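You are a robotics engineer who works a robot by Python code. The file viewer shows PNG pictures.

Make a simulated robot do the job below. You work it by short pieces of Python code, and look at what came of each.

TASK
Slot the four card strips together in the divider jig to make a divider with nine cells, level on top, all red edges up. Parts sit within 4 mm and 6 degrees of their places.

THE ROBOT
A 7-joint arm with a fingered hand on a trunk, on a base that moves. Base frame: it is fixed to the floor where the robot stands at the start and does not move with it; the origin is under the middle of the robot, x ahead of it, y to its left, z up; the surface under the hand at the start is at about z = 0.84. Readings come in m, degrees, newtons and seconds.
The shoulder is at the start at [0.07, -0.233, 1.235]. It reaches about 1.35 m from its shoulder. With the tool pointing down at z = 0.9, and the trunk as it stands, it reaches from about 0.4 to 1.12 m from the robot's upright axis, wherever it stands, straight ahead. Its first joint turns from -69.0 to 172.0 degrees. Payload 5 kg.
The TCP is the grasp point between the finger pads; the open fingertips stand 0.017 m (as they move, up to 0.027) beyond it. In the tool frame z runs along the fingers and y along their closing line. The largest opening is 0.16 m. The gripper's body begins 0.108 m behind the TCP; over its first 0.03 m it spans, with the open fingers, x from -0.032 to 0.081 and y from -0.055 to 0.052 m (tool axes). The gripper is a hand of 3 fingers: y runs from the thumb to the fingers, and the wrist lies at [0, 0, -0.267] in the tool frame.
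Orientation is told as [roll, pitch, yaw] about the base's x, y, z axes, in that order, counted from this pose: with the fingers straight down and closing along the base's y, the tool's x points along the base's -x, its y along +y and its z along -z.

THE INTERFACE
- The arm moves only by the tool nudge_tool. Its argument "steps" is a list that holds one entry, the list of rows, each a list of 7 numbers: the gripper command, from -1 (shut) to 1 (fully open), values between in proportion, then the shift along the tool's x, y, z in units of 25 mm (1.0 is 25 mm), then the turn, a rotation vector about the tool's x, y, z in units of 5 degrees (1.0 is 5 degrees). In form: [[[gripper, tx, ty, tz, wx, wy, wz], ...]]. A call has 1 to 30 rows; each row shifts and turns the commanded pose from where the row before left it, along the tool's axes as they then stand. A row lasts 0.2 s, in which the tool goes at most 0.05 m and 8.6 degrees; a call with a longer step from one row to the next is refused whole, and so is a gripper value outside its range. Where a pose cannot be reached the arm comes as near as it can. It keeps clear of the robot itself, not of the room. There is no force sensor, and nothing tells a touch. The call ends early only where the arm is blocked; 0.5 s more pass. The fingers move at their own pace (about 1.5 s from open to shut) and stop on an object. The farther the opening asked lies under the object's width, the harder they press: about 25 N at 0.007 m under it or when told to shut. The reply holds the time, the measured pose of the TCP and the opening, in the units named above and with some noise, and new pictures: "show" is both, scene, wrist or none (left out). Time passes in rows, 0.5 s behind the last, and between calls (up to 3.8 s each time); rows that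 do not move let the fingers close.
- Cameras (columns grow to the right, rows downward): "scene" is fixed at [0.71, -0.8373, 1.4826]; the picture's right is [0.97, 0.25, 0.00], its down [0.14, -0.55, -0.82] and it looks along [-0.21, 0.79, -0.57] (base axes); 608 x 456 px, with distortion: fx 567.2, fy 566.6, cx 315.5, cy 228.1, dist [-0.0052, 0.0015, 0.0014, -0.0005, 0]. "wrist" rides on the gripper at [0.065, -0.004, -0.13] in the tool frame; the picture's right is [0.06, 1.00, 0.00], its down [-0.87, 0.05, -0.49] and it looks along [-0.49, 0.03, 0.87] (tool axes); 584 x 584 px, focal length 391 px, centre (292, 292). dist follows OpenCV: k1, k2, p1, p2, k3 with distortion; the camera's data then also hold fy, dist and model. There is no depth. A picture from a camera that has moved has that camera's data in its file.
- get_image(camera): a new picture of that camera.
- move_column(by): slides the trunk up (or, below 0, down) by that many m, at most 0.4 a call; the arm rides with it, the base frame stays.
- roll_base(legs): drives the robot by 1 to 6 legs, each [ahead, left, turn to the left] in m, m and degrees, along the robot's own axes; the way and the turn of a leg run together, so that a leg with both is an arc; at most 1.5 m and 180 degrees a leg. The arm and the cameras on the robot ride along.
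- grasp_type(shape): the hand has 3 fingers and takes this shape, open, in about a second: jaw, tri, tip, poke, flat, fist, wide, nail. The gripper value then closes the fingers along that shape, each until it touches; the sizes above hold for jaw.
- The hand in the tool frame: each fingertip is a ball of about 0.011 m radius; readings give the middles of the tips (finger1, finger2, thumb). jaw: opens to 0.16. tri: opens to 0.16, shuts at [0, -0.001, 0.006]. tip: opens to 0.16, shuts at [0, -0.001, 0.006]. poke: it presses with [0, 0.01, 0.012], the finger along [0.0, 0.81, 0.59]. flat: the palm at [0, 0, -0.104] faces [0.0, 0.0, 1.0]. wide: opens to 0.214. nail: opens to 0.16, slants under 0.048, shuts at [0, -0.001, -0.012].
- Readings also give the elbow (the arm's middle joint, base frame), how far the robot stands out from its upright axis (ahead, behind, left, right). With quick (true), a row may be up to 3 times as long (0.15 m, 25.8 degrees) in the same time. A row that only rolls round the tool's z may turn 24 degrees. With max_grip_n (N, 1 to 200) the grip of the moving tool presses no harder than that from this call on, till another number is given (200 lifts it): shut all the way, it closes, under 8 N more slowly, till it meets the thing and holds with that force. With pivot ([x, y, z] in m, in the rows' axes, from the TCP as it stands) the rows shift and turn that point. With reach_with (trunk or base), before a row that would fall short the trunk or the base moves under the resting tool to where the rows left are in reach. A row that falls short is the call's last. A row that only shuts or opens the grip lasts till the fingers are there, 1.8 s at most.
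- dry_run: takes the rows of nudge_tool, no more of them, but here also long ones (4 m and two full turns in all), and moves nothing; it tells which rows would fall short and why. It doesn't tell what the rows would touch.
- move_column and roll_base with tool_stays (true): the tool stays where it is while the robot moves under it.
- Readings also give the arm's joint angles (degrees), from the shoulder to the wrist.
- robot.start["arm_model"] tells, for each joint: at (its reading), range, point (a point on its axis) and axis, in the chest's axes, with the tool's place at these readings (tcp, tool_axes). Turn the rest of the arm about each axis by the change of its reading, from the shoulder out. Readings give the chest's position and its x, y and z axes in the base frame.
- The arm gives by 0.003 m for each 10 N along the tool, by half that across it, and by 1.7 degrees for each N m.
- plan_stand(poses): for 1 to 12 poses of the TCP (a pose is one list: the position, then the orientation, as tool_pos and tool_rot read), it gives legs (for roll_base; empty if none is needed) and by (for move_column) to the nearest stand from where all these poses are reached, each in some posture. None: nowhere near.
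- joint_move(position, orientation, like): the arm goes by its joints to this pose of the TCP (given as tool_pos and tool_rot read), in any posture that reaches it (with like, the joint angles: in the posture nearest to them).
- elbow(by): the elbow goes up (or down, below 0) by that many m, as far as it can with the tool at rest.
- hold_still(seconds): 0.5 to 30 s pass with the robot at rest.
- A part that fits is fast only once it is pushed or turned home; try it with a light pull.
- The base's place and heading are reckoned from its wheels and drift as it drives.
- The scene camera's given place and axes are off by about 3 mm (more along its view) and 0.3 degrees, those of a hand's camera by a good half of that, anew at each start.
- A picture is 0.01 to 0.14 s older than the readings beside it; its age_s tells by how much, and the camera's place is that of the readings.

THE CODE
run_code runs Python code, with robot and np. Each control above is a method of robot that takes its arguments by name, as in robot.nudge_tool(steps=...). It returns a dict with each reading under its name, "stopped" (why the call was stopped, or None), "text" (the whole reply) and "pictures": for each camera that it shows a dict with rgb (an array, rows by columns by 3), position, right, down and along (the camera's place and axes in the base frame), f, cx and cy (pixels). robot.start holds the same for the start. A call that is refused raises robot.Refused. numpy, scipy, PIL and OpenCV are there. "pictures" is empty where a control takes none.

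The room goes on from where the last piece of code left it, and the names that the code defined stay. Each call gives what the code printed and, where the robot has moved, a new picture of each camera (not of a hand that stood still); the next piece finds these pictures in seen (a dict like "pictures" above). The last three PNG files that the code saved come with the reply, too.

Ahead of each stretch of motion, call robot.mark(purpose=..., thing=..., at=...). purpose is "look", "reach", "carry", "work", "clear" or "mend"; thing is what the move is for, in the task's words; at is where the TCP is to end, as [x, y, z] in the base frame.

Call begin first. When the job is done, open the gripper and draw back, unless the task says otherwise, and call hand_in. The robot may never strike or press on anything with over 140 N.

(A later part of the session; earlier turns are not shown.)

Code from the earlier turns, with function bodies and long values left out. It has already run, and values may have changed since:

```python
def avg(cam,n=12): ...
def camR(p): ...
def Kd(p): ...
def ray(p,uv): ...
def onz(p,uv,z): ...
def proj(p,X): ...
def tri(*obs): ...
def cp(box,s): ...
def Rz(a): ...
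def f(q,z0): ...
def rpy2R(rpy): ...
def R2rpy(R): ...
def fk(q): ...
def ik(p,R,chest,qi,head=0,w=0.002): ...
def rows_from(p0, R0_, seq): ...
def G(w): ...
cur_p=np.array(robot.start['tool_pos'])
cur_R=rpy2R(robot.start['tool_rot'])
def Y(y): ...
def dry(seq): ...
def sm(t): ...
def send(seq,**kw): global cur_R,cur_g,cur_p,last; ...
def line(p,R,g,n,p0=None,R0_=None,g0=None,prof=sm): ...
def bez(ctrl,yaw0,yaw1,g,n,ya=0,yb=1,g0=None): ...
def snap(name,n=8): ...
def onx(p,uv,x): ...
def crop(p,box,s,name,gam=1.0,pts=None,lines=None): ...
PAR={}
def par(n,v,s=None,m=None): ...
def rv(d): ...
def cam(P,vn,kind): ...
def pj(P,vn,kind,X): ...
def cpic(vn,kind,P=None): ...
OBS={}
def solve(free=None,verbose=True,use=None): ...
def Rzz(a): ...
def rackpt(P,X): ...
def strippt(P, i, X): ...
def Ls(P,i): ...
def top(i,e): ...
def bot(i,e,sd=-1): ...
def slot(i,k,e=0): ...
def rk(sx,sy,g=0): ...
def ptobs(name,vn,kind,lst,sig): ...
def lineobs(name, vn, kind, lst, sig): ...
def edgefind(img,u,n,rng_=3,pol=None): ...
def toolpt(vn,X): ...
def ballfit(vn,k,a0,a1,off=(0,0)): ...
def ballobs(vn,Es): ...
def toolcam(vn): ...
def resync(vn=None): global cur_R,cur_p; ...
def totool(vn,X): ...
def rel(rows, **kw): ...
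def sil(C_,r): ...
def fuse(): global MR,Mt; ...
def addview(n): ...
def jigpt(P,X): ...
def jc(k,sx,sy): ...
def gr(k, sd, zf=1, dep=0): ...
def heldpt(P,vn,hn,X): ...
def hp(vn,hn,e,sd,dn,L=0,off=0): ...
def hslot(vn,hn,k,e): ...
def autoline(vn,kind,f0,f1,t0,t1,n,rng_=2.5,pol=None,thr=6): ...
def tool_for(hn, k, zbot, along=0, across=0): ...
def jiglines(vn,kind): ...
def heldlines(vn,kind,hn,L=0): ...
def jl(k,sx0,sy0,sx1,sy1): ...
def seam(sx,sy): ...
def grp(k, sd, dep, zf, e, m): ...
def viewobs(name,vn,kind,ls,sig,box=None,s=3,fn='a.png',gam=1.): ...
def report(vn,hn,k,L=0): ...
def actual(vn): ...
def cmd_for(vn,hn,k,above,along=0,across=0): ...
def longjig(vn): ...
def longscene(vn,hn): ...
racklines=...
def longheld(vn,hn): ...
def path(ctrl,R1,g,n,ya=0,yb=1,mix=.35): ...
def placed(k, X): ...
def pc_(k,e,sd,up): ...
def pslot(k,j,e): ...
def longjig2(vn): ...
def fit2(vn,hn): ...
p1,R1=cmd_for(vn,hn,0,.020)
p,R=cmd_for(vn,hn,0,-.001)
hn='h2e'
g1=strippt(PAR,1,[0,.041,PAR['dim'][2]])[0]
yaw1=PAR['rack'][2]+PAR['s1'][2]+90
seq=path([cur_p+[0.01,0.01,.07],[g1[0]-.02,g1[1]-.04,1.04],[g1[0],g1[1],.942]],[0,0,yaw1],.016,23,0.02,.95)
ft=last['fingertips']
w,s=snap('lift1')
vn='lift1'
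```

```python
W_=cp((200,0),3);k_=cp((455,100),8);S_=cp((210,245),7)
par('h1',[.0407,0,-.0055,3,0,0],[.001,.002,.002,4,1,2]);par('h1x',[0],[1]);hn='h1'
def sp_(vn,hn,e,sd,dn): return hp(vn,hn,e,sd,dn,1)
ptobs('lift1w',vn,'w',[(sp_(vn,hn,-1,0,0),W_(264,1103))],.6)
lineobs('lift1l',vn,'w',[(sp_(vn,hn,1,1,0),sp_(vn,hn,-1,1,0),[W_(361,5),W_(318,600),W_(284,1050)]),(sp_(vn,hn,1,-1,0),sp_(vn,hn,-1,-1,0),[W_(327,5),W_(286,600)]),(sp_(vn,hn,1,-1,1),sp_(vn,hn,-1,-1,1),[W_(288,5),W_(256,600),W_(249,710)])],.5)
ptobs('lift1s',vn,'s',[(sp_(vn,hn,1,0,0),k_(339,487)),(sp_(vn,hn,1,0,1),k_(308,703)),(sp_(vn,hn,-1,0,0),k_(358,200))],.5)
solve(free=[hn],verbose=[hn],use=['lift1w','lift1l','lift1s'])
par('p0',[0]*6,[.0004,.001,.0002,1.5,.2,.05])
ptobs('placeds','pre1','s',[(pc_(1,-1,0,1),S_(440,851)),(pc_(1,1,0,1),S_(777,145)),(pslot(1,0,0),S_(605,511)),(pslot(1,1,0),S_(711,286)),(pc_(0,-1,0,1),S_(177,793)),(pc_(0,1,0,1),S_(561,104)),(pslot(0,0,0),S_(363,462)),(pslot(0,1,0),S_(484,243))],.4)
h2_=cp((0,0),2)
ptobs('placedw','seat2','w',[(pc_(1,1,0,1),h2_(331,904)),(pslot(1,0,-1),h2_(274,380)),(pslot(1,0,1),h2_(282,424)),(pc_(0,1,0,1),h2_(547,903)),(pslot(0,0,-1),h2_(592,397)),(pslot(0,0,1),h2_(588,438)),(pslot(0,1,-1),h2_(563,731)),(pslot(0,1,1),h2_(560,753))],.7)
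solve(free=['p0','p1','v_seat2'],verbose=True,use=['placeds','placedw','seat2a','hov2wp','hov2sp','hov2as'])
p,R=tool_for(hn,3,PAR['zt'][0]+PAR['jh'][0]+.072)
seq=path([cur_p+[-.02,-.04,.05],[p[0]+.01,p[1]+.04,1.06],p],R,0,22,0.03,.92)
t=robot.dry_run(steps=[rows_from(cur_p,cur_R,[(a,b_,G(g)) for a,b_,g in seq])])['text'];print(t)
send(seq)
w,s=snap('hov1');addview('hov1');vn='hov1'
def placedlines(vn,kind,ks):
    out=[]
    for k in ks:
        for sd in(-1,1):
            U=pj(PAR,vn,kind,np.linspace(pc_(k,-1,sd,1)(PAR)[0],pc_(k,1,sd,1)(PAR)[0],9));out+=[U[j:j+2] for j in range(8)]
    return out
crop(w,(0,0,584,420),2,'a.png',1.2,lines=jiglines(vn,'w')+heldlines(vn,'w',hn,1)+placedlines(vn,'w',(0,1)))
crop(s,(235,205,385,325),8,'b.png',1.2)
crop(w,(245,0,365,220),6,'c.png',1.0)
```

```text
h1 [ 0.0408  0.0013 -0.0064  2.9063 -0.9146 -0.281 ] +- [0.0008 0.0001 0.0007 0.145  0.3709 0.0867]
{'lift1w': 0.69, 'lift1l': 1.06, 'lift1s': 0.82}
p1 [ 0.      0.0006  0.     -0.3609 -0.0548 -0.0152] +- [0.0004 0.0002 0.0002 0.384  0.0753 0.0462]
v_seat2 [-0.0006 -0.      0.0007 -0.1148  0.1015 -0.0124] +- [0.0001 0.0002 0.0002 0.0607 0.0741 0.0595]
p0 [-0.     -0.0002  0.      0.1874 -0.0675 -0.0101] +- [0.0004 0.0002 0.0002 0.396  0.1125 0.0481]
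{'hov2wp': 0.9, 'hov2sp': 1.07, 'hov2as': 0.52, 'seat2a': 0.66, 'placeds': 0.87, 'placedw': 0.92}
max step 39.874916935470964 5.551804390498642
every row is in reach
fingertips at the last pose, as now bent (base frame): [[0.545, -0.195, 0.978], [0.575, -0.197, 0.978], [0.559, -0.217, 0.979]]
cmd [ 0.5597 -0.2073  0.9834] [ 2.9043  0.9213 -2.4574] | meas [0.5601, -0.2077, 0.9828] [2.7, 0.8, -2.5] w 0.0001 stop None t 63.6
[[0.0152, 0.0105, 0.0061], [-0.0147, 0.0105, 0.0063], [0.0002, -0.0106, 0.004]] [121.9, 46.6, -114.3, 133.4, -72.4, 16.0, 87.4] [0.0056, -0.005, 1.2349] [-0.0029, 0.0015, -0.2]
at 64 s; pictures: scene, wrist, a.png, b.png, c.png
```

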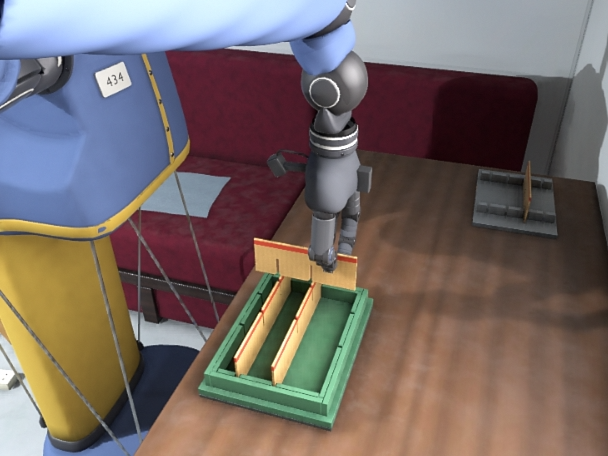

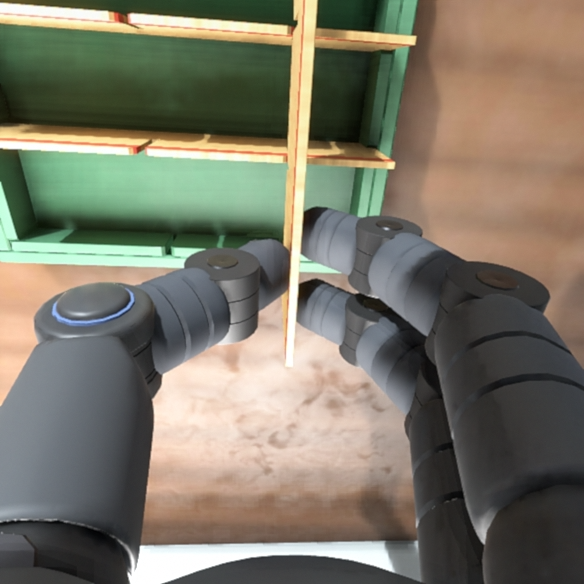

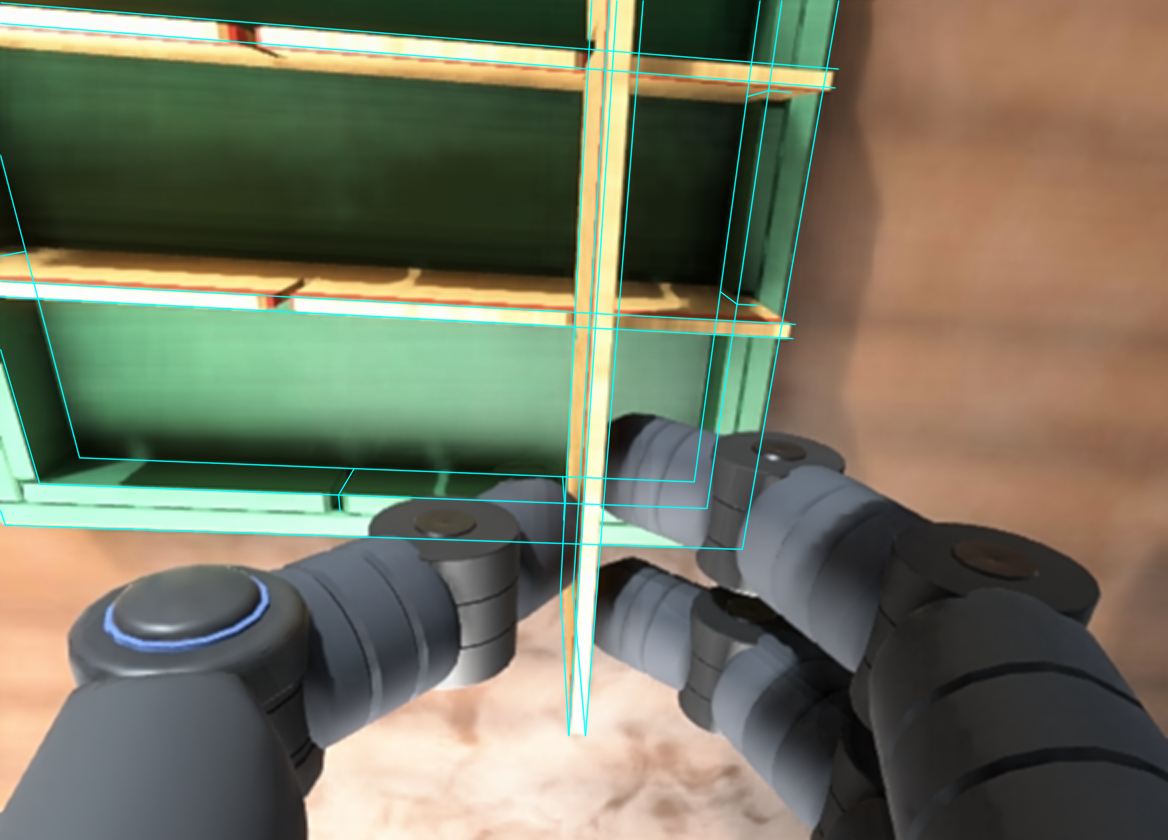

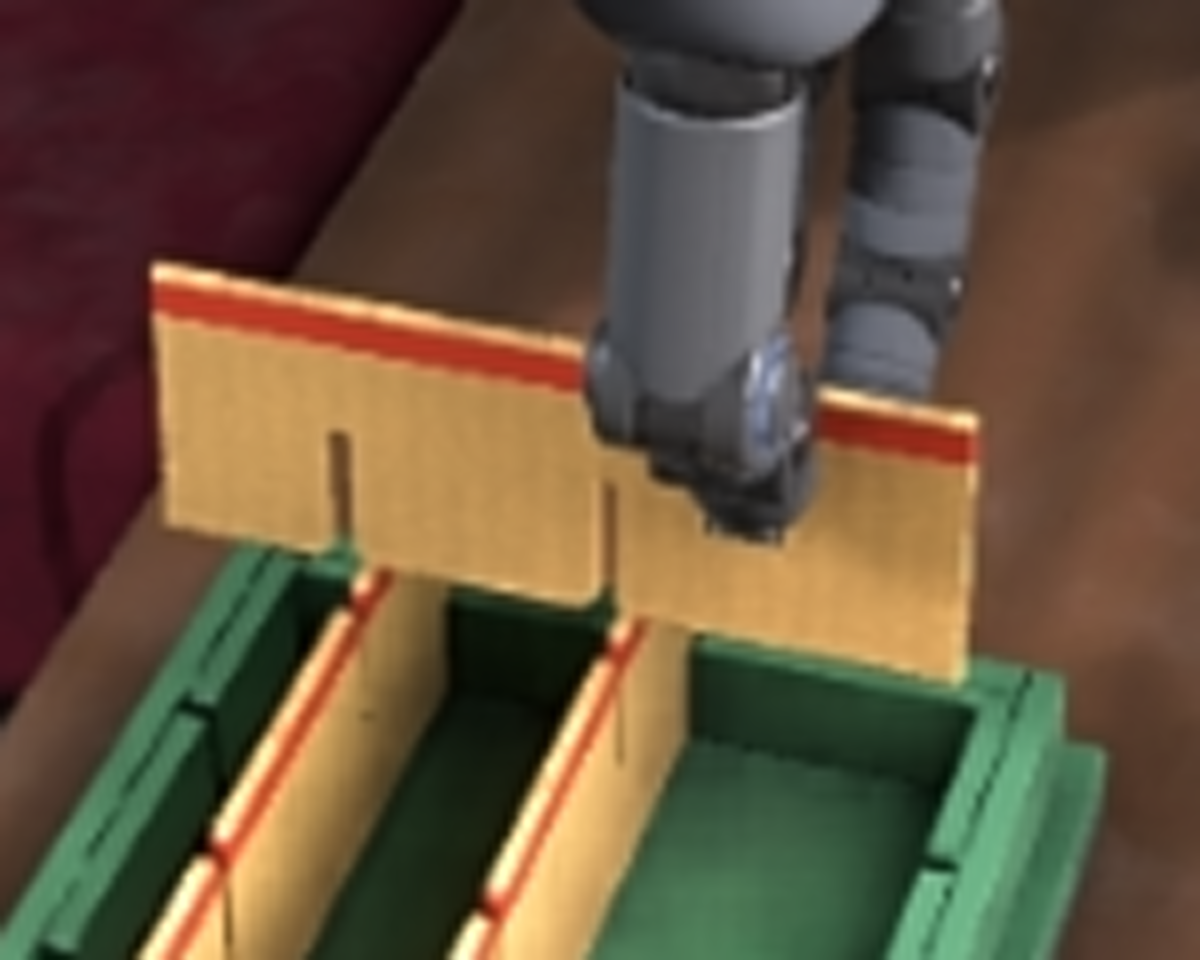

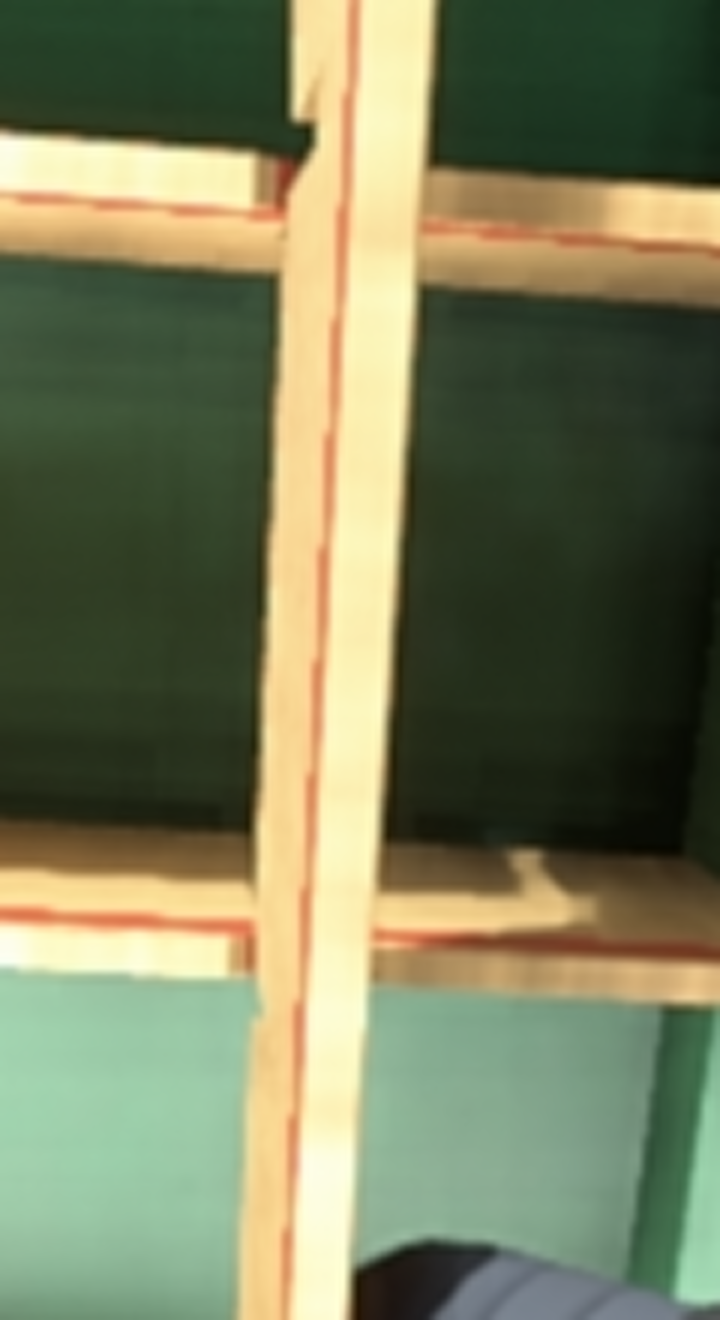

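```python
W_=cp((0,0),2);S_=cp((235,205),8);F_=cp((245,0),6)
par('h1b',PAR['h1'].copy(),[.001,.001,.002,3,2,2]);par('h1bx',[0],[1]);hn='h1b'
def sslot(vn,hn,j,dn,sd=-1,e=0): return lambda P:heldpt(P,vn,hn,[-P['slots'][j]+e,sd*P['dim'][3]/2,dn*P['dim'][2]])
ptobs('hov1wp',vn,'w',[(sp_(vn,hn,-1,0,0),W_(578,734)),(pc_(0,1,0,1),W_(832,80)),(pc_(1,1,0,1),W_(790,331)),(pslot(0,0,-1),W_(220,31)),(pslot(0,0,1),W_(259,35)),(pslot(1,0,-1),W_(259,301)),(pslot(1,0,1),W_(294,303)),(pslot(0,1,-1),F_(254,181)),(pslot(1,1,-1),F_(230,956))],.6)
ptobs('hov1sp',vn,'s',[(sp_(vn,hn,1,0,0),S_(152,269)),(sp_(vn,hn,1,-1,1),S_(166,524)),(sp_(vn,hn,-1,0,0),S_(977,420)),(sp_(vn,hn,-1,-1,1),S_(962,685))],.4)
lineobs('hov1m',vn,'w',[(sp_(vn,hn,1,1,0),sp_(vn,hn,-1,1,0),[F_(438,10),F_(355,1220),W_(588,710)]),(sp_(vn,hn,1,-1,1),sp_(vn,hn,-1,-1,1),[F_(289,10),F_(268,500),F_(240,1300)])],.6)
lineobs('hov1sl',vn,'s',[(sslot(vn,hn,2,.5,0),sslot(vn,hn,2,1,0),[S_(340,450),S_(343,510)]),(sslot(vn,hn,3,.5,0),sslot(vn,hn,3,1,0),[S_(610,500),S_(609,570)])],.3)
solve(free=[hn,'v_hov1'],verbose=True,use=['hov1wp','hov1sp','hov1m'])
def shortw(vn,hn):
    A_=lambda *a:autoline(vn,'w',*a)
    return [A_(sp_(vn,hn,1,1,0),sp_(vn,hn,-1,1,0),.34,.5,5,2.5),A_(sp_(vn,hn,1,1,0),sp_(vn,hn,-1,1,0),.92,.98,2,2.5),A_(sp_(vn,hn,1,-1,1),sp_(vn,hn,-1,-1,1),.33,.47,5,2),A_(sp_(vn,hn,1,-1,1),sp_(vn,hn,-1,-1,1),.64,.76,4,2)]
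def shorts(vn,hn,bottom=True):
    A_=lambda *a:autoline(vn,'s',*a)
    L=[A_(sp_(vn,hn,1,1,0),sp_(vn,hn,-1,1,0),.04,.48,7,1.2),A_(sp_(vn,hn,1,-1,0),sp_(vn,hn,1,-1,1),.3,.8,4,1.5),A_(sp_(vn,hn,-1,1,0),sp_(vn,hn,-1,1,1),.3,.8,4,1.5)]
    if bottom:L+=[A_(sp_(vn,hn,1,-1,1),sp_(vn,hn,-1,-1,1),.03,.17,3,1.5),A_(sp_(vn,hn,1,-1,1),sp_(vn,hn,-1,-1,1),.72,.97,4,1.5)]
    return L
def crossjig(vn):
    A_=lambda *a:autoline(vn,'w',*a)
    return [A_(*jl('t',-1,1,1,1),.12,.2,2),A_(*jl('t',-1,1,1,1),.34,.42,3),A_(*jl('t',-1,1,1,1),.68,.78,3),A_(*jl('t',1,-1,1,1),.1,.44,6),A_(*jl('i',1,-1,1,1),.1,.36,5,2),
     A_(pc_(0,-1,-1,1),pc_(0,1,-1,1),.15,.38,4,2.5),A_(pc_(0,-1,-1,1),pc_(0,1,-1,1),.5,.7,4,2.5),A_(pc_(1,-1,1,1),pc_(1,1,1,1),.15,.38,4,2.5),A_(pc_(1,-1,1,1),pc_(1,1,1,1),.5,.7,4,2.5)]
viewobs('hov1a',vn,'w',shortw(vn,hn)+crossjig(vn),.5,(0,0,450,380),3,'a.png')
viewobs('hov1as',vn,'s',shorts(vn,hn),.4,(235,205,385,325),8,'b.png')
OBS.pop('ballpre2')
solve(verbose=['wc','zt','dim','jig','jh','jg','slots',hn,'v_hov1','p0','p1']);report(vn,hn,3,1)
def tops(k):
    for kk in(0,1):
        X=(pslot(kk,k-2,0)(PAR)[0]-jigpt(PAR,[0,0,PAR['jh'][0]])[0])@Rzz(PAR['jig'][2]);print('long',kk,'slot at',X*1e3,'groove',PAR['jg'][k]*1e3)
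tops(3)
```

```text
v_hov1 [-0.      0.001   0.0005  0.0209  0.0169  0.0227] +- [0.0001 0.0002 0.0003 0.0767 0.0772 0.0592]
h1b [ 0.0401  0.0007 -0.0058  2.8278 -0.3461 -0.8639] +- [0.0003 0.0001 0.0004 0.1807 0.2738 0.1073]
{'hov1wp': 1.13, 'hov1sp': 0.43, 'hov1m': 0.58}
wc [-0.0003 -0.0019 -0.     -0.0874  0.2996 -0.1811] +- [0.0002 0.0002 0.0005 0.0541 0.0562 0.0585]
zt [0.8417] +- [0.0008]
dim [0.2178 0.1572 0.0598 0.0034] +- [0.0004 0.0003 0.0002 0.0001]
slots [-0.0145  0.0573 -0.0429  0.01  ] +- [0.0002 0.0002 0.0004 0.0004]
jig [ 0.5168 -0.2619 -2.2107] +- [0.0002 0.0003 0.0602]
jh [0.0174 0.0409] +- [0.0007 0.0007]
jg [-0.0419  0.0098 -0.0139  0.0569] +- [0.0003 0.0002 0.0002 0.0008]
p1 [ 0.      0.0006  0.     -0.3273 -0.0574 -0.0026] +- [0.0004 0.0002 0.0002 0.4131 0.0647 0.0469]
p0 [ 0.     -0.0002 -0.      0.0207 -0.0521 -0.0047] +- [0.0004 0.0002 0.0002 0.4603 0.0841 0.0483]
v_hov1 [-0.      0.0005  0.0005  0.0166  0.0297  0.0326] +- [0.0003 0.0003 0.0003 0.0729 0.0721 0.0571]
h1b [ 0.04    0.0009 -0.0058  2.6869 -0.2292 -0.7952] +- [0.0003 0.0002 0.0004 0.1155 0.2159 0.0944]
{'startw': 0.87, 'pre4w': 1.71, 'starts': 0.82, 'pre4l': 1.24, 'ballpre4': 0.35, 'at4w': 0.48, 'ballat4': 1.05, 'jigs': 0.93, 'lift4w': 0.79, 'lift4l': 0.79, 'lift4s': 0.45, 'hov4p': 1.24, 'hov4m': 0.86, 'hov4sp': 0.63, 'hov4wp': 0.8, 'hov4a': 0.58, 'hov4as': 0.4, 'jigas': 0.69, 'low4p': 1.59, 'low4sp': 0.99, 'low4a': 0.48, 'low4as': 0.27, 'pre2w': 0.84, 'pre2l': 0.51, 'at4l': 0.25, 'lift2w': 0.76, 'lift2l': 0.74, 'hov2wp': 0.88, 'hov2sp': 1.05, 'hov2m': 0.45, 'hov2a': 1.54, 'hov2as': 0.52, 'low2a': 0.87, 'low2as': 0.53, 'low2p': 1.01, 'low2sp': 0.99, 'in2a': 0.74, 'in2as': 0.29, 'seat2a': 0.73, 'seat2as': 0.84, 'lift1w': 0.72, 'lift1l': 0.98, 'lift1s': 0.62, 'placeds': 0.73, 'placedw':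 0.96, 'hov1wp': 0.92, 'hov1sp': 0.48, 'hov1m': 0.81, 'hov1sl': 0.14, 'hov1a': 0.41, 'hov1as': 0.33}
end 1 top    across -0.5 along -77.7 above floor 131.8
end 1 bottom across -0.5 along -78.4 above floor 72.0
end -1 top    across 1.0 along 79.4 above floor 130.0
end -1 bottom across 1.1 along 78.7 above floor 70.3
long 0 slot at [-41.9746  57.1102  59.7588] groove 56.900601224843584
long 1 slot at [10.1714 57.9368 59.7646] groove 56.900601224843584
at 64 s; pictures: a.png, b.png
```

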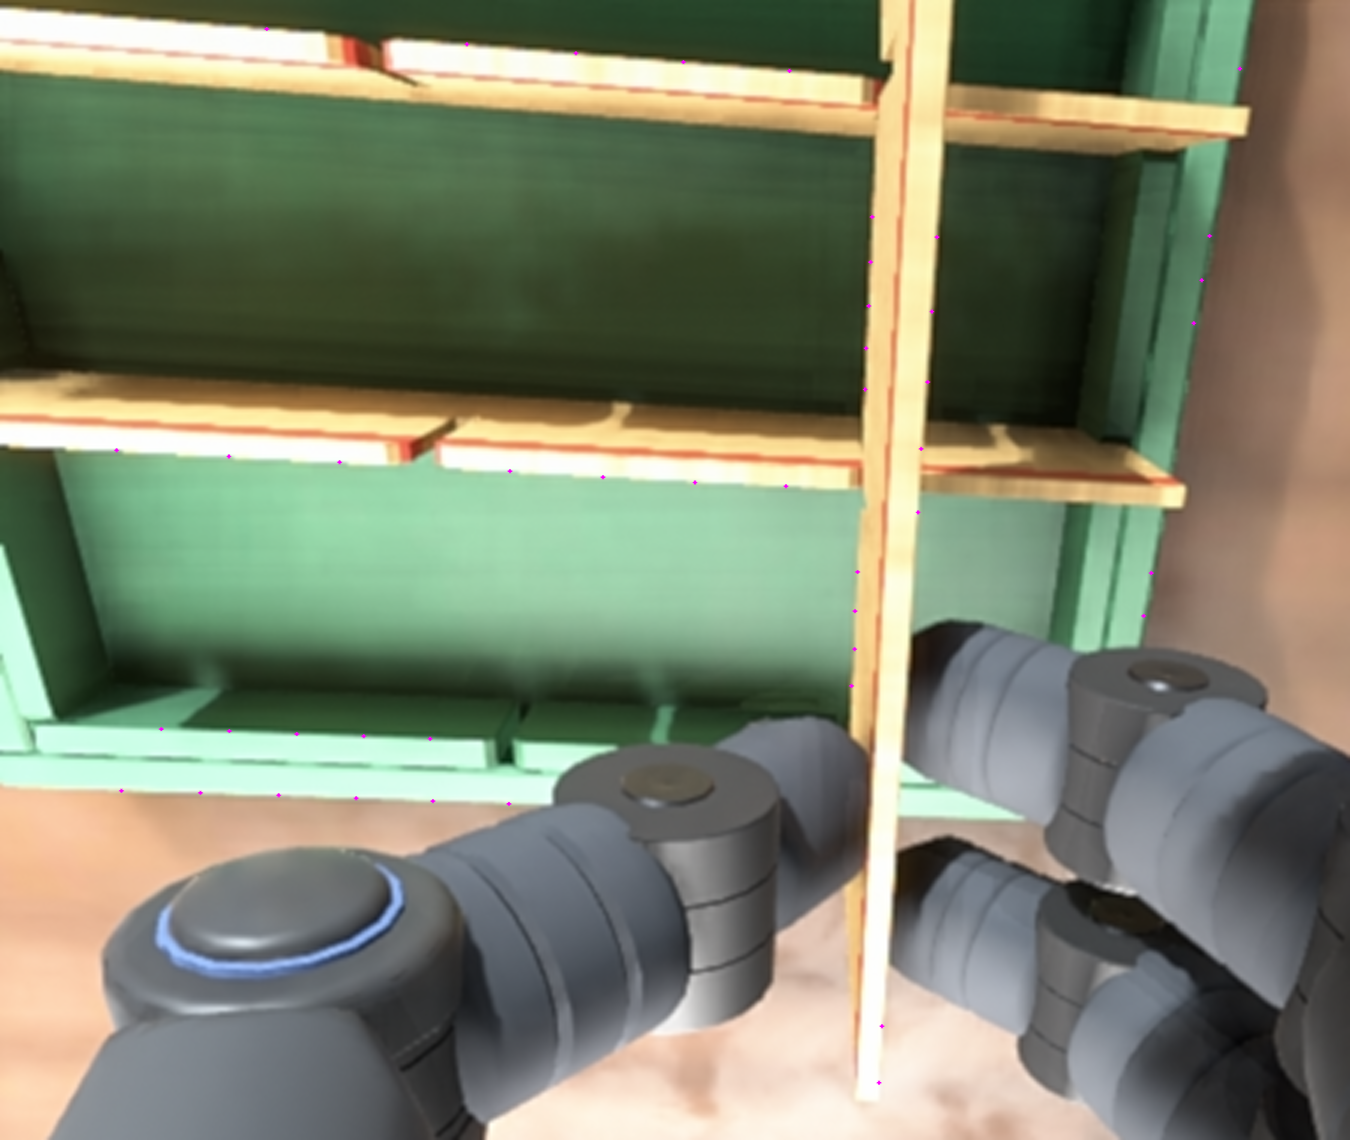

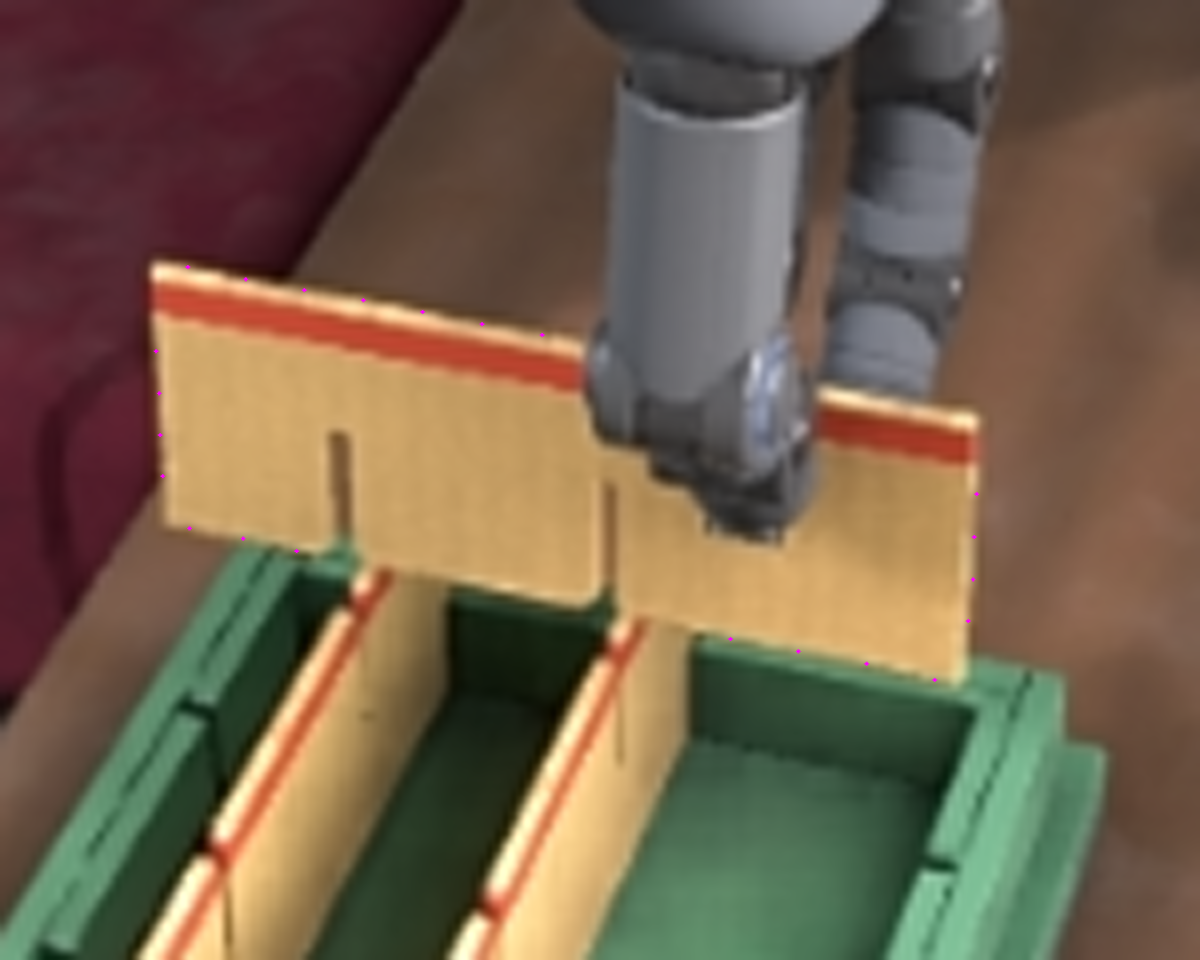

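```python
p1,R1=cmd_for(vn,hn,3,.063,.0003,.0005);p,R=cmd_for(vn,hn,3,.034,.0003,.0005)
send(line(p1,R1,0,3)+line(p,R,0,6,p1,R1))
def fitshort(vn,hn0,hn,k,bottom=True):
    addview(vn);par(hn,PAR[hn0].copy(),[.0007,.0007,.001,1.5,1,1]);par(hn+'x',[0],[1])
    for it in range(3):
        viewobs(vn+'a',vn,'w',shortw(vn,hn)+crossjig(vn),.5)
        viewobs(vn+'as',vn,'s',shorts(vn,hn,bottom),.4)
        solve(free=['v_'+vn,hn],verbose=['v_'+vn,hn] if it==2 else False,use=[vn+'a',vn+'as'])
    report(vn,hn,k,1)
w,s=snap('mid1');vn='mid1';fitshort(vn,hn,'h1c',3);hn='h1c'
crop(w,(0,0,584,420),2,'a.png',1.2,lines=jiglines(vn,'w')+heldlines(vn,'w',hn,1)+placedlines(vn,'w',(0,1)))
crop(s,(235,225,385,335),8,'b.png',1.2,lines=heldlines(vn,'s',hn,1))
crop(w,(245,0,365,220),5,'c.png',1.0)
```

```text
cmd [ 0.5593 -0.2074  0.9467] [ 2.8896  0.29   -3.0274] | meas [0.559, -0.2064, 0.9474] [2.9, 0.5, -3.0] w 0.0001 stop None t 65.9
[[0.0152, 0.0105, 0.0061], [-0.0147, 0.0105, 0.0063], [0.0002, -0.0106, 0.004]] [118.9, 46.6, -115.9, 133.8, -70.8, 11.5, 87.9] [0.0057, -0.005, 1.2348] [-0.0029, 0.0015, -0.2]
v_mid1 [ 0.0009 -0.0003 -0.0001  0.0207  0.037   0.0435] +- [0.0001 0.0002 0.0002 0.0726 0.071  0.062 ]
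h1c [ 0.0402  0.0009 -0.0059  2.5152 -0.084  -0.7487] +- [0.0003 0.0001 0.0003 0.092  0.2814 0.094 ]
{'mid1a': 1.27, 'mid1as': 0.46}
end 1 top    across 0.4 along -78.7 above floor 94.9
end 1 bottom across 0.8 along -79.1 above floor 35.1
end -1 top    across 0.5 along 78.5 above floor 93.7
end -1 bottom across 0.9 along 78.1 above floor 33.9
at 66 s; pictures: scene, wrist, a.png, b.png, c.png
```

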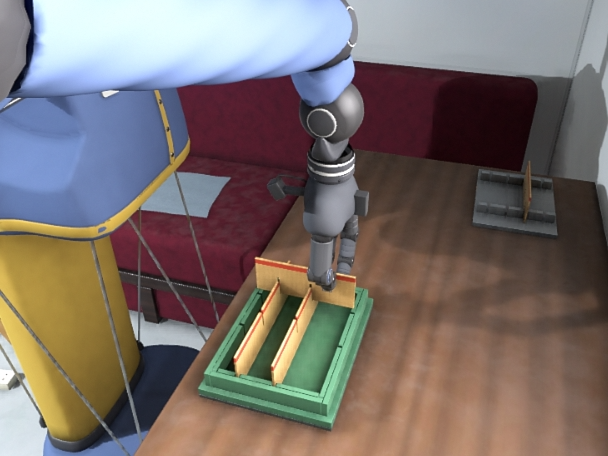

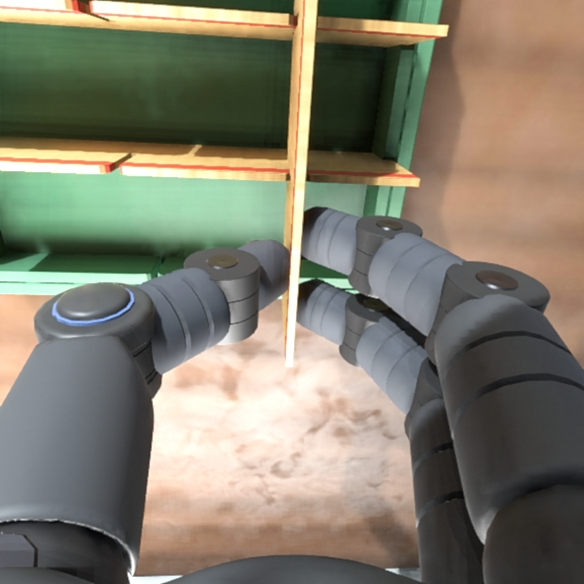

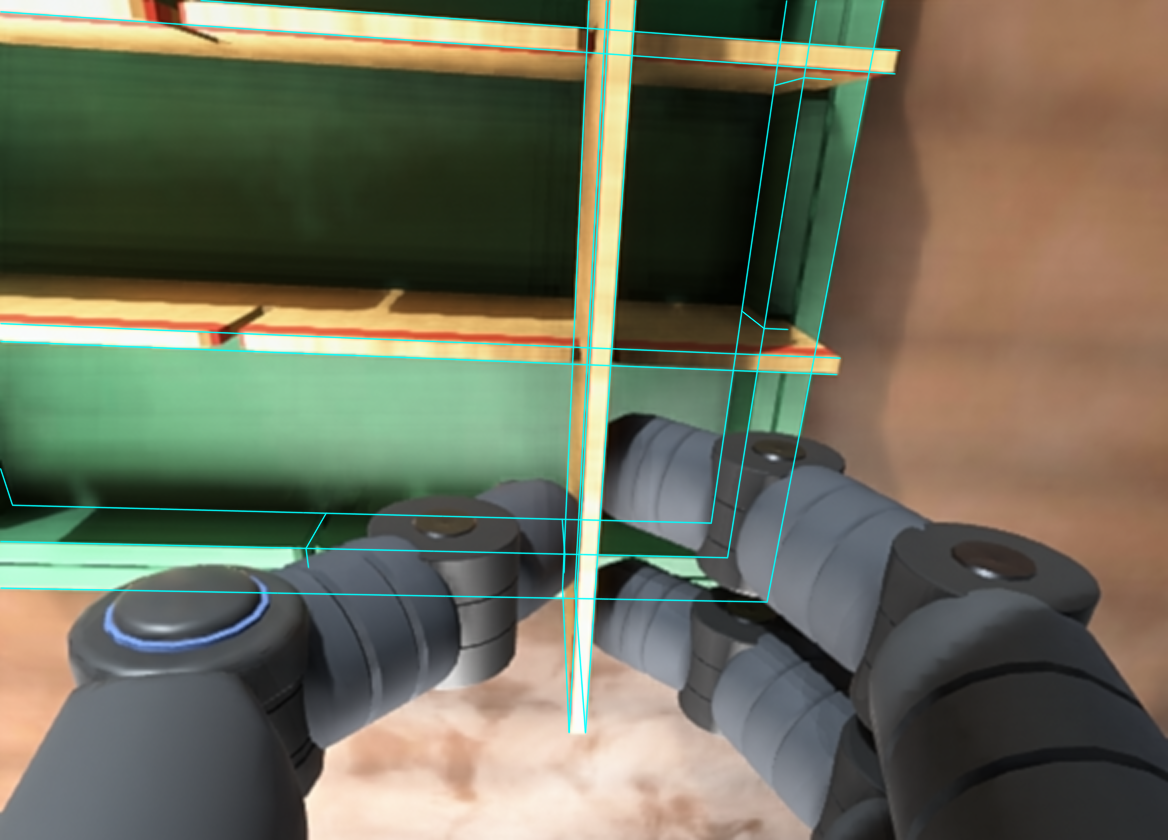

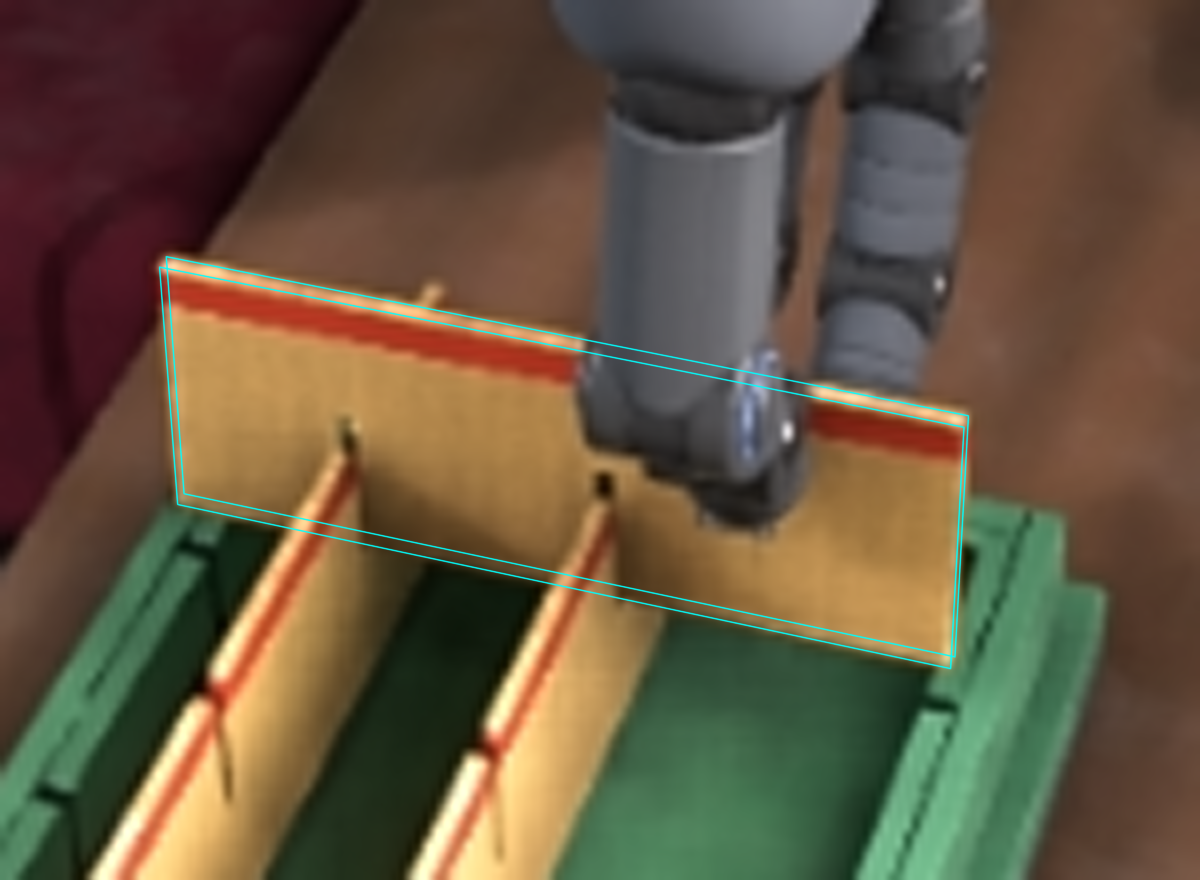

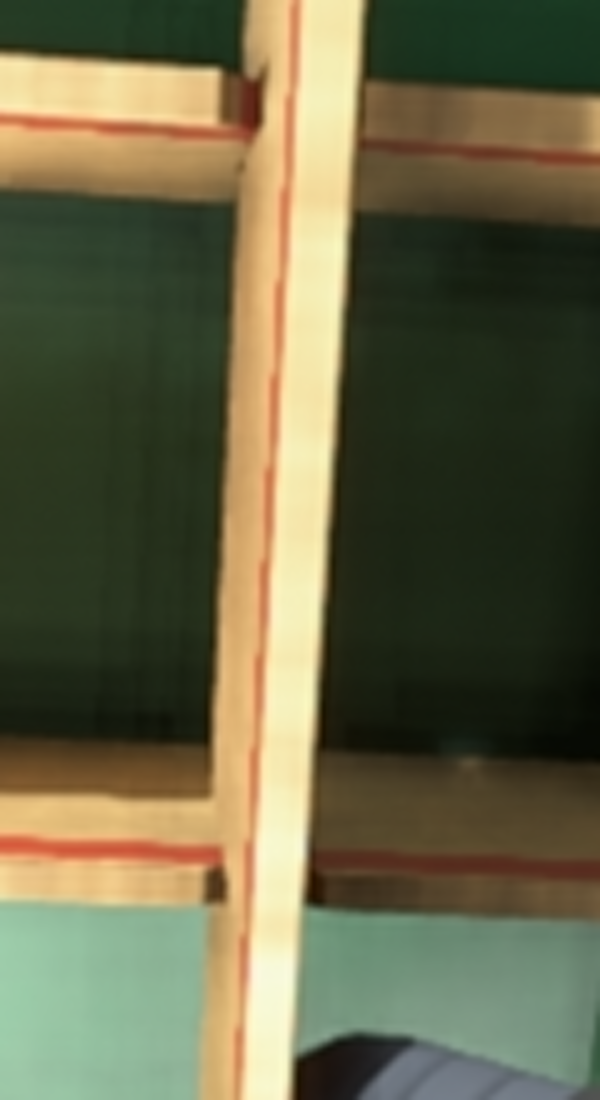

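```python
p1,R1=cmd_for(vn,hn,3,.032,.0001,.0004);p,R=cmd_for(vn,hn,3,.016,.0001,.0004)
send([(p1,R1,0)]+line(p,R,0,6,p1,R1))
w,s=snap('in1');vn='in1';fitshort(vn,hn,'h1d',3,False);hn='h1d'
crop(w,(0,0,584,420),2,'a.png',1.2,lines=jiglines(vn,'w')+heldlines(vn,'w',hn,1)+placedlines(vn,'w',(0,1)))
crop(s,(235,225,385,335),8,'b.png',1.2)
```

```text
cmd [ 0.5595 -0.2075  0.9285] [ 2.435  -0.1396 -3.0575] | meas [0.5587, -0.208, 0.9291] [2.7, -0.1, -3.1] w 0.0001 stop None t 67.5
[[0.0152, 0.0105, 0.0061], [-0.0147, 0.0105, 0.0063], [0.0002, -0.0106, 0.004]] [117.6, 46.2, -117.2, 134.0, -69.7, 8.7, 88.1] [0.0042, -0.0051, 1.2362] [-0.0029, 0.0015, -0.2]
v_in1 [0.0008 0.0009 0.0002 0.0198 0.0509 0.019 ] +- [0.0001 0.0002 0.0003 0.0738 0.0734 0.0629]
h1d [ 0.0405  0.0008 -0.0056  1.5046 -0.112  -0.7405] +- [0.0004 0.0001 0.0005 0.0987 0.5391 0.095 ]
{'in1a': 1.67, 'in1as': 1.63}
end 1 top    across 0.1 along -78.5 above floor 75.2
end 1 bottom across 1.4 along -78.3 above floor 15.5
end -1 top    across -0.1 along 78.7 above floor 75.8
end -1 bottom across 1.2 along 78.9 above floor 16.0
at 67 s; pictures: scene, wrist, a.png, b.png
```

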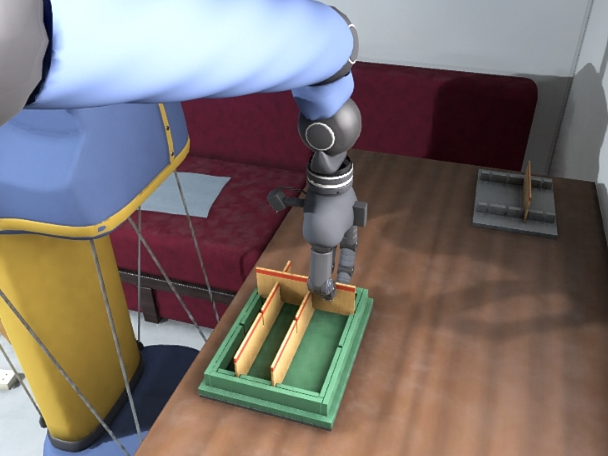

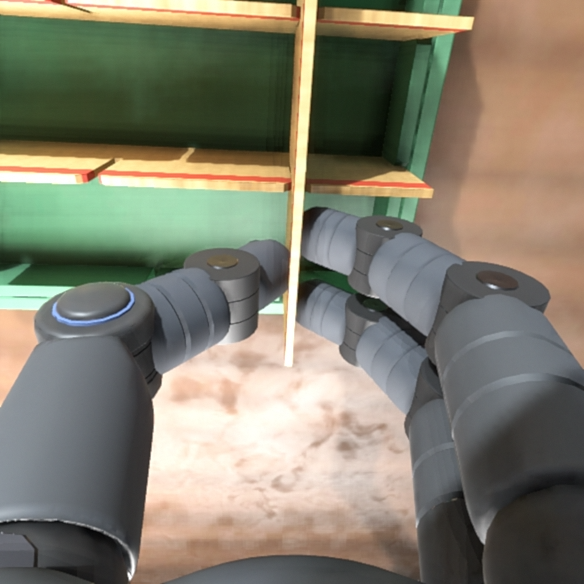

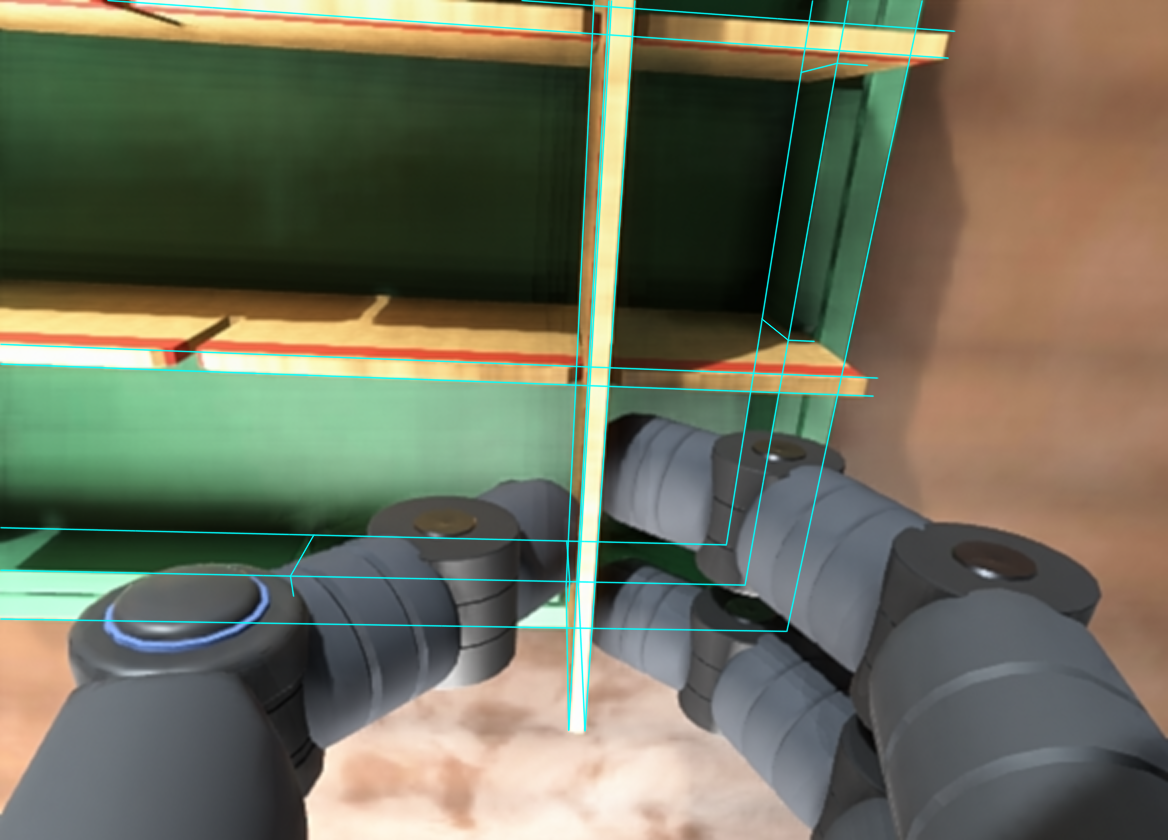

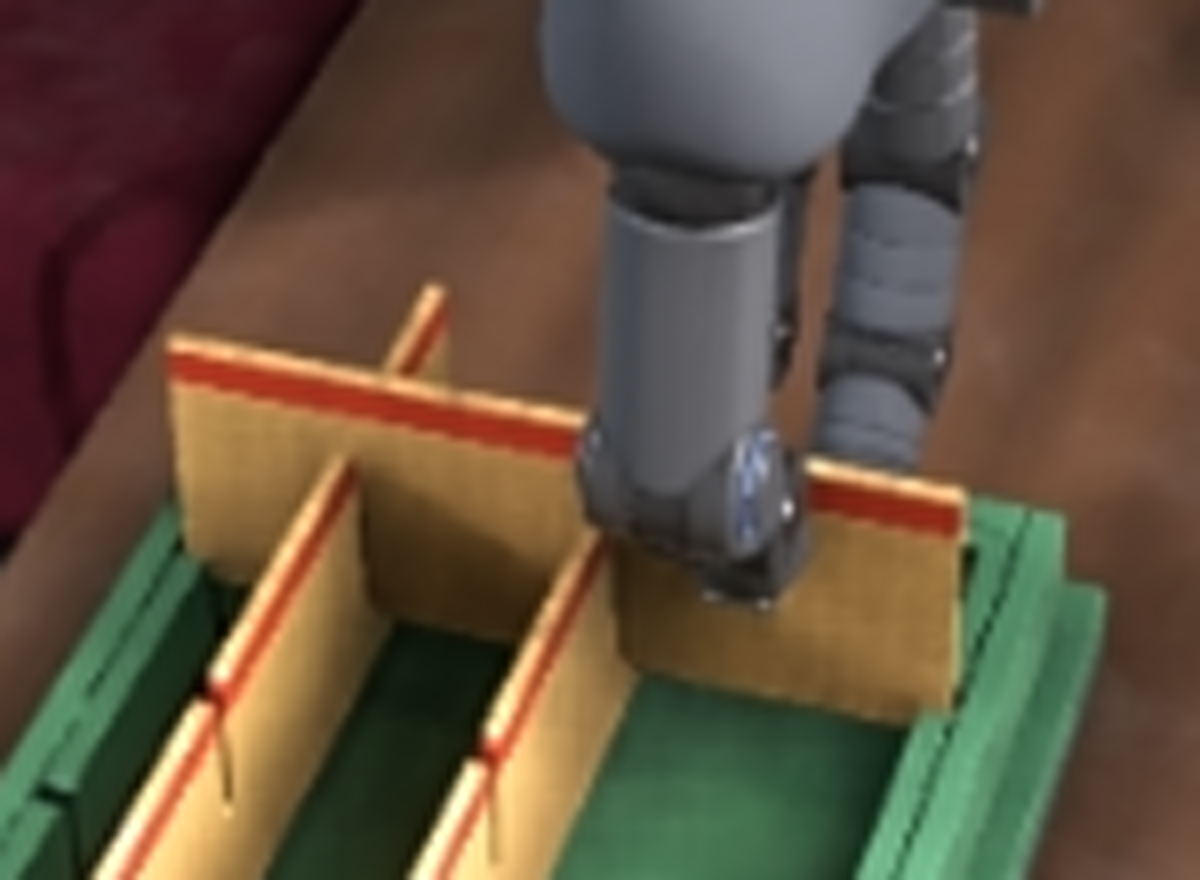

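```python
p=cur_p+Rzz(PAR['jig'][2])@[0,.0004,0]+[0,0,-.017]
send(line(p,cur_R,0,6))
w,s=snap('seat1');vn='seat1';fitshort(vn,hn,'h1e',3,False);hn='h1e'
crop(w,(0,0,584,420),2,'a.png',1.2,lines=jiglines(vn,'w')+heldlines(vn,'w',hn,1)+placedlines(vn,'w',(0,1)))
crop(s,(235,225,385,335),8,'b.png',1.2)
crop(w,(245,0,365,230),5,'c.png',1.0)
```

```text
cmd [ 0.5595 -0.2071  0.9115] [ 2.435  -0.1396 -3.0575] | meas [0.5592, -0.2074, 0.9124] [2.4, -0.1, -3.2] w 0.0001 stop None t 69.2
[[0.0152, 0.0105, 0.0061], [-0.0147, 0.0105, 0.0063], [0.0002, -0.0106, 0.004]] [116.0, 45.7, -117.7, 133.8, -69.5, 6.7, 88.2] [0.0043, -0.005, 1.2362] [-0.0029, 0.0015, -0.2]
v_seat1 [-0.0002  0.0006  0.0006 -0.0211 -0.039   0.0435] +- [0.0001 0.0002 0.0004 0.0746 0.0745 0.0661]
h1e [ 0.0403  0.0008 -0.0061  1.747   0.307  -0.793 ] +- [0.0004 0.0001 0.0005 0.1    0.5099 0.0957]
{'seat1a': 1.51, 'seat1as': 1.44}
end 1 top    across 1.1 along -78.6 above floor 59.6
end 1 bottom across 1.6 along -78.7 above floor -0.1
end -1 top    across 1.0 along 78.5 above floor 59.5
end -1 bottom across 1.5 along 78.5 above floor -0.2
at 69 s; pictures: scene, wrist, a.png, b.png, c.png
```

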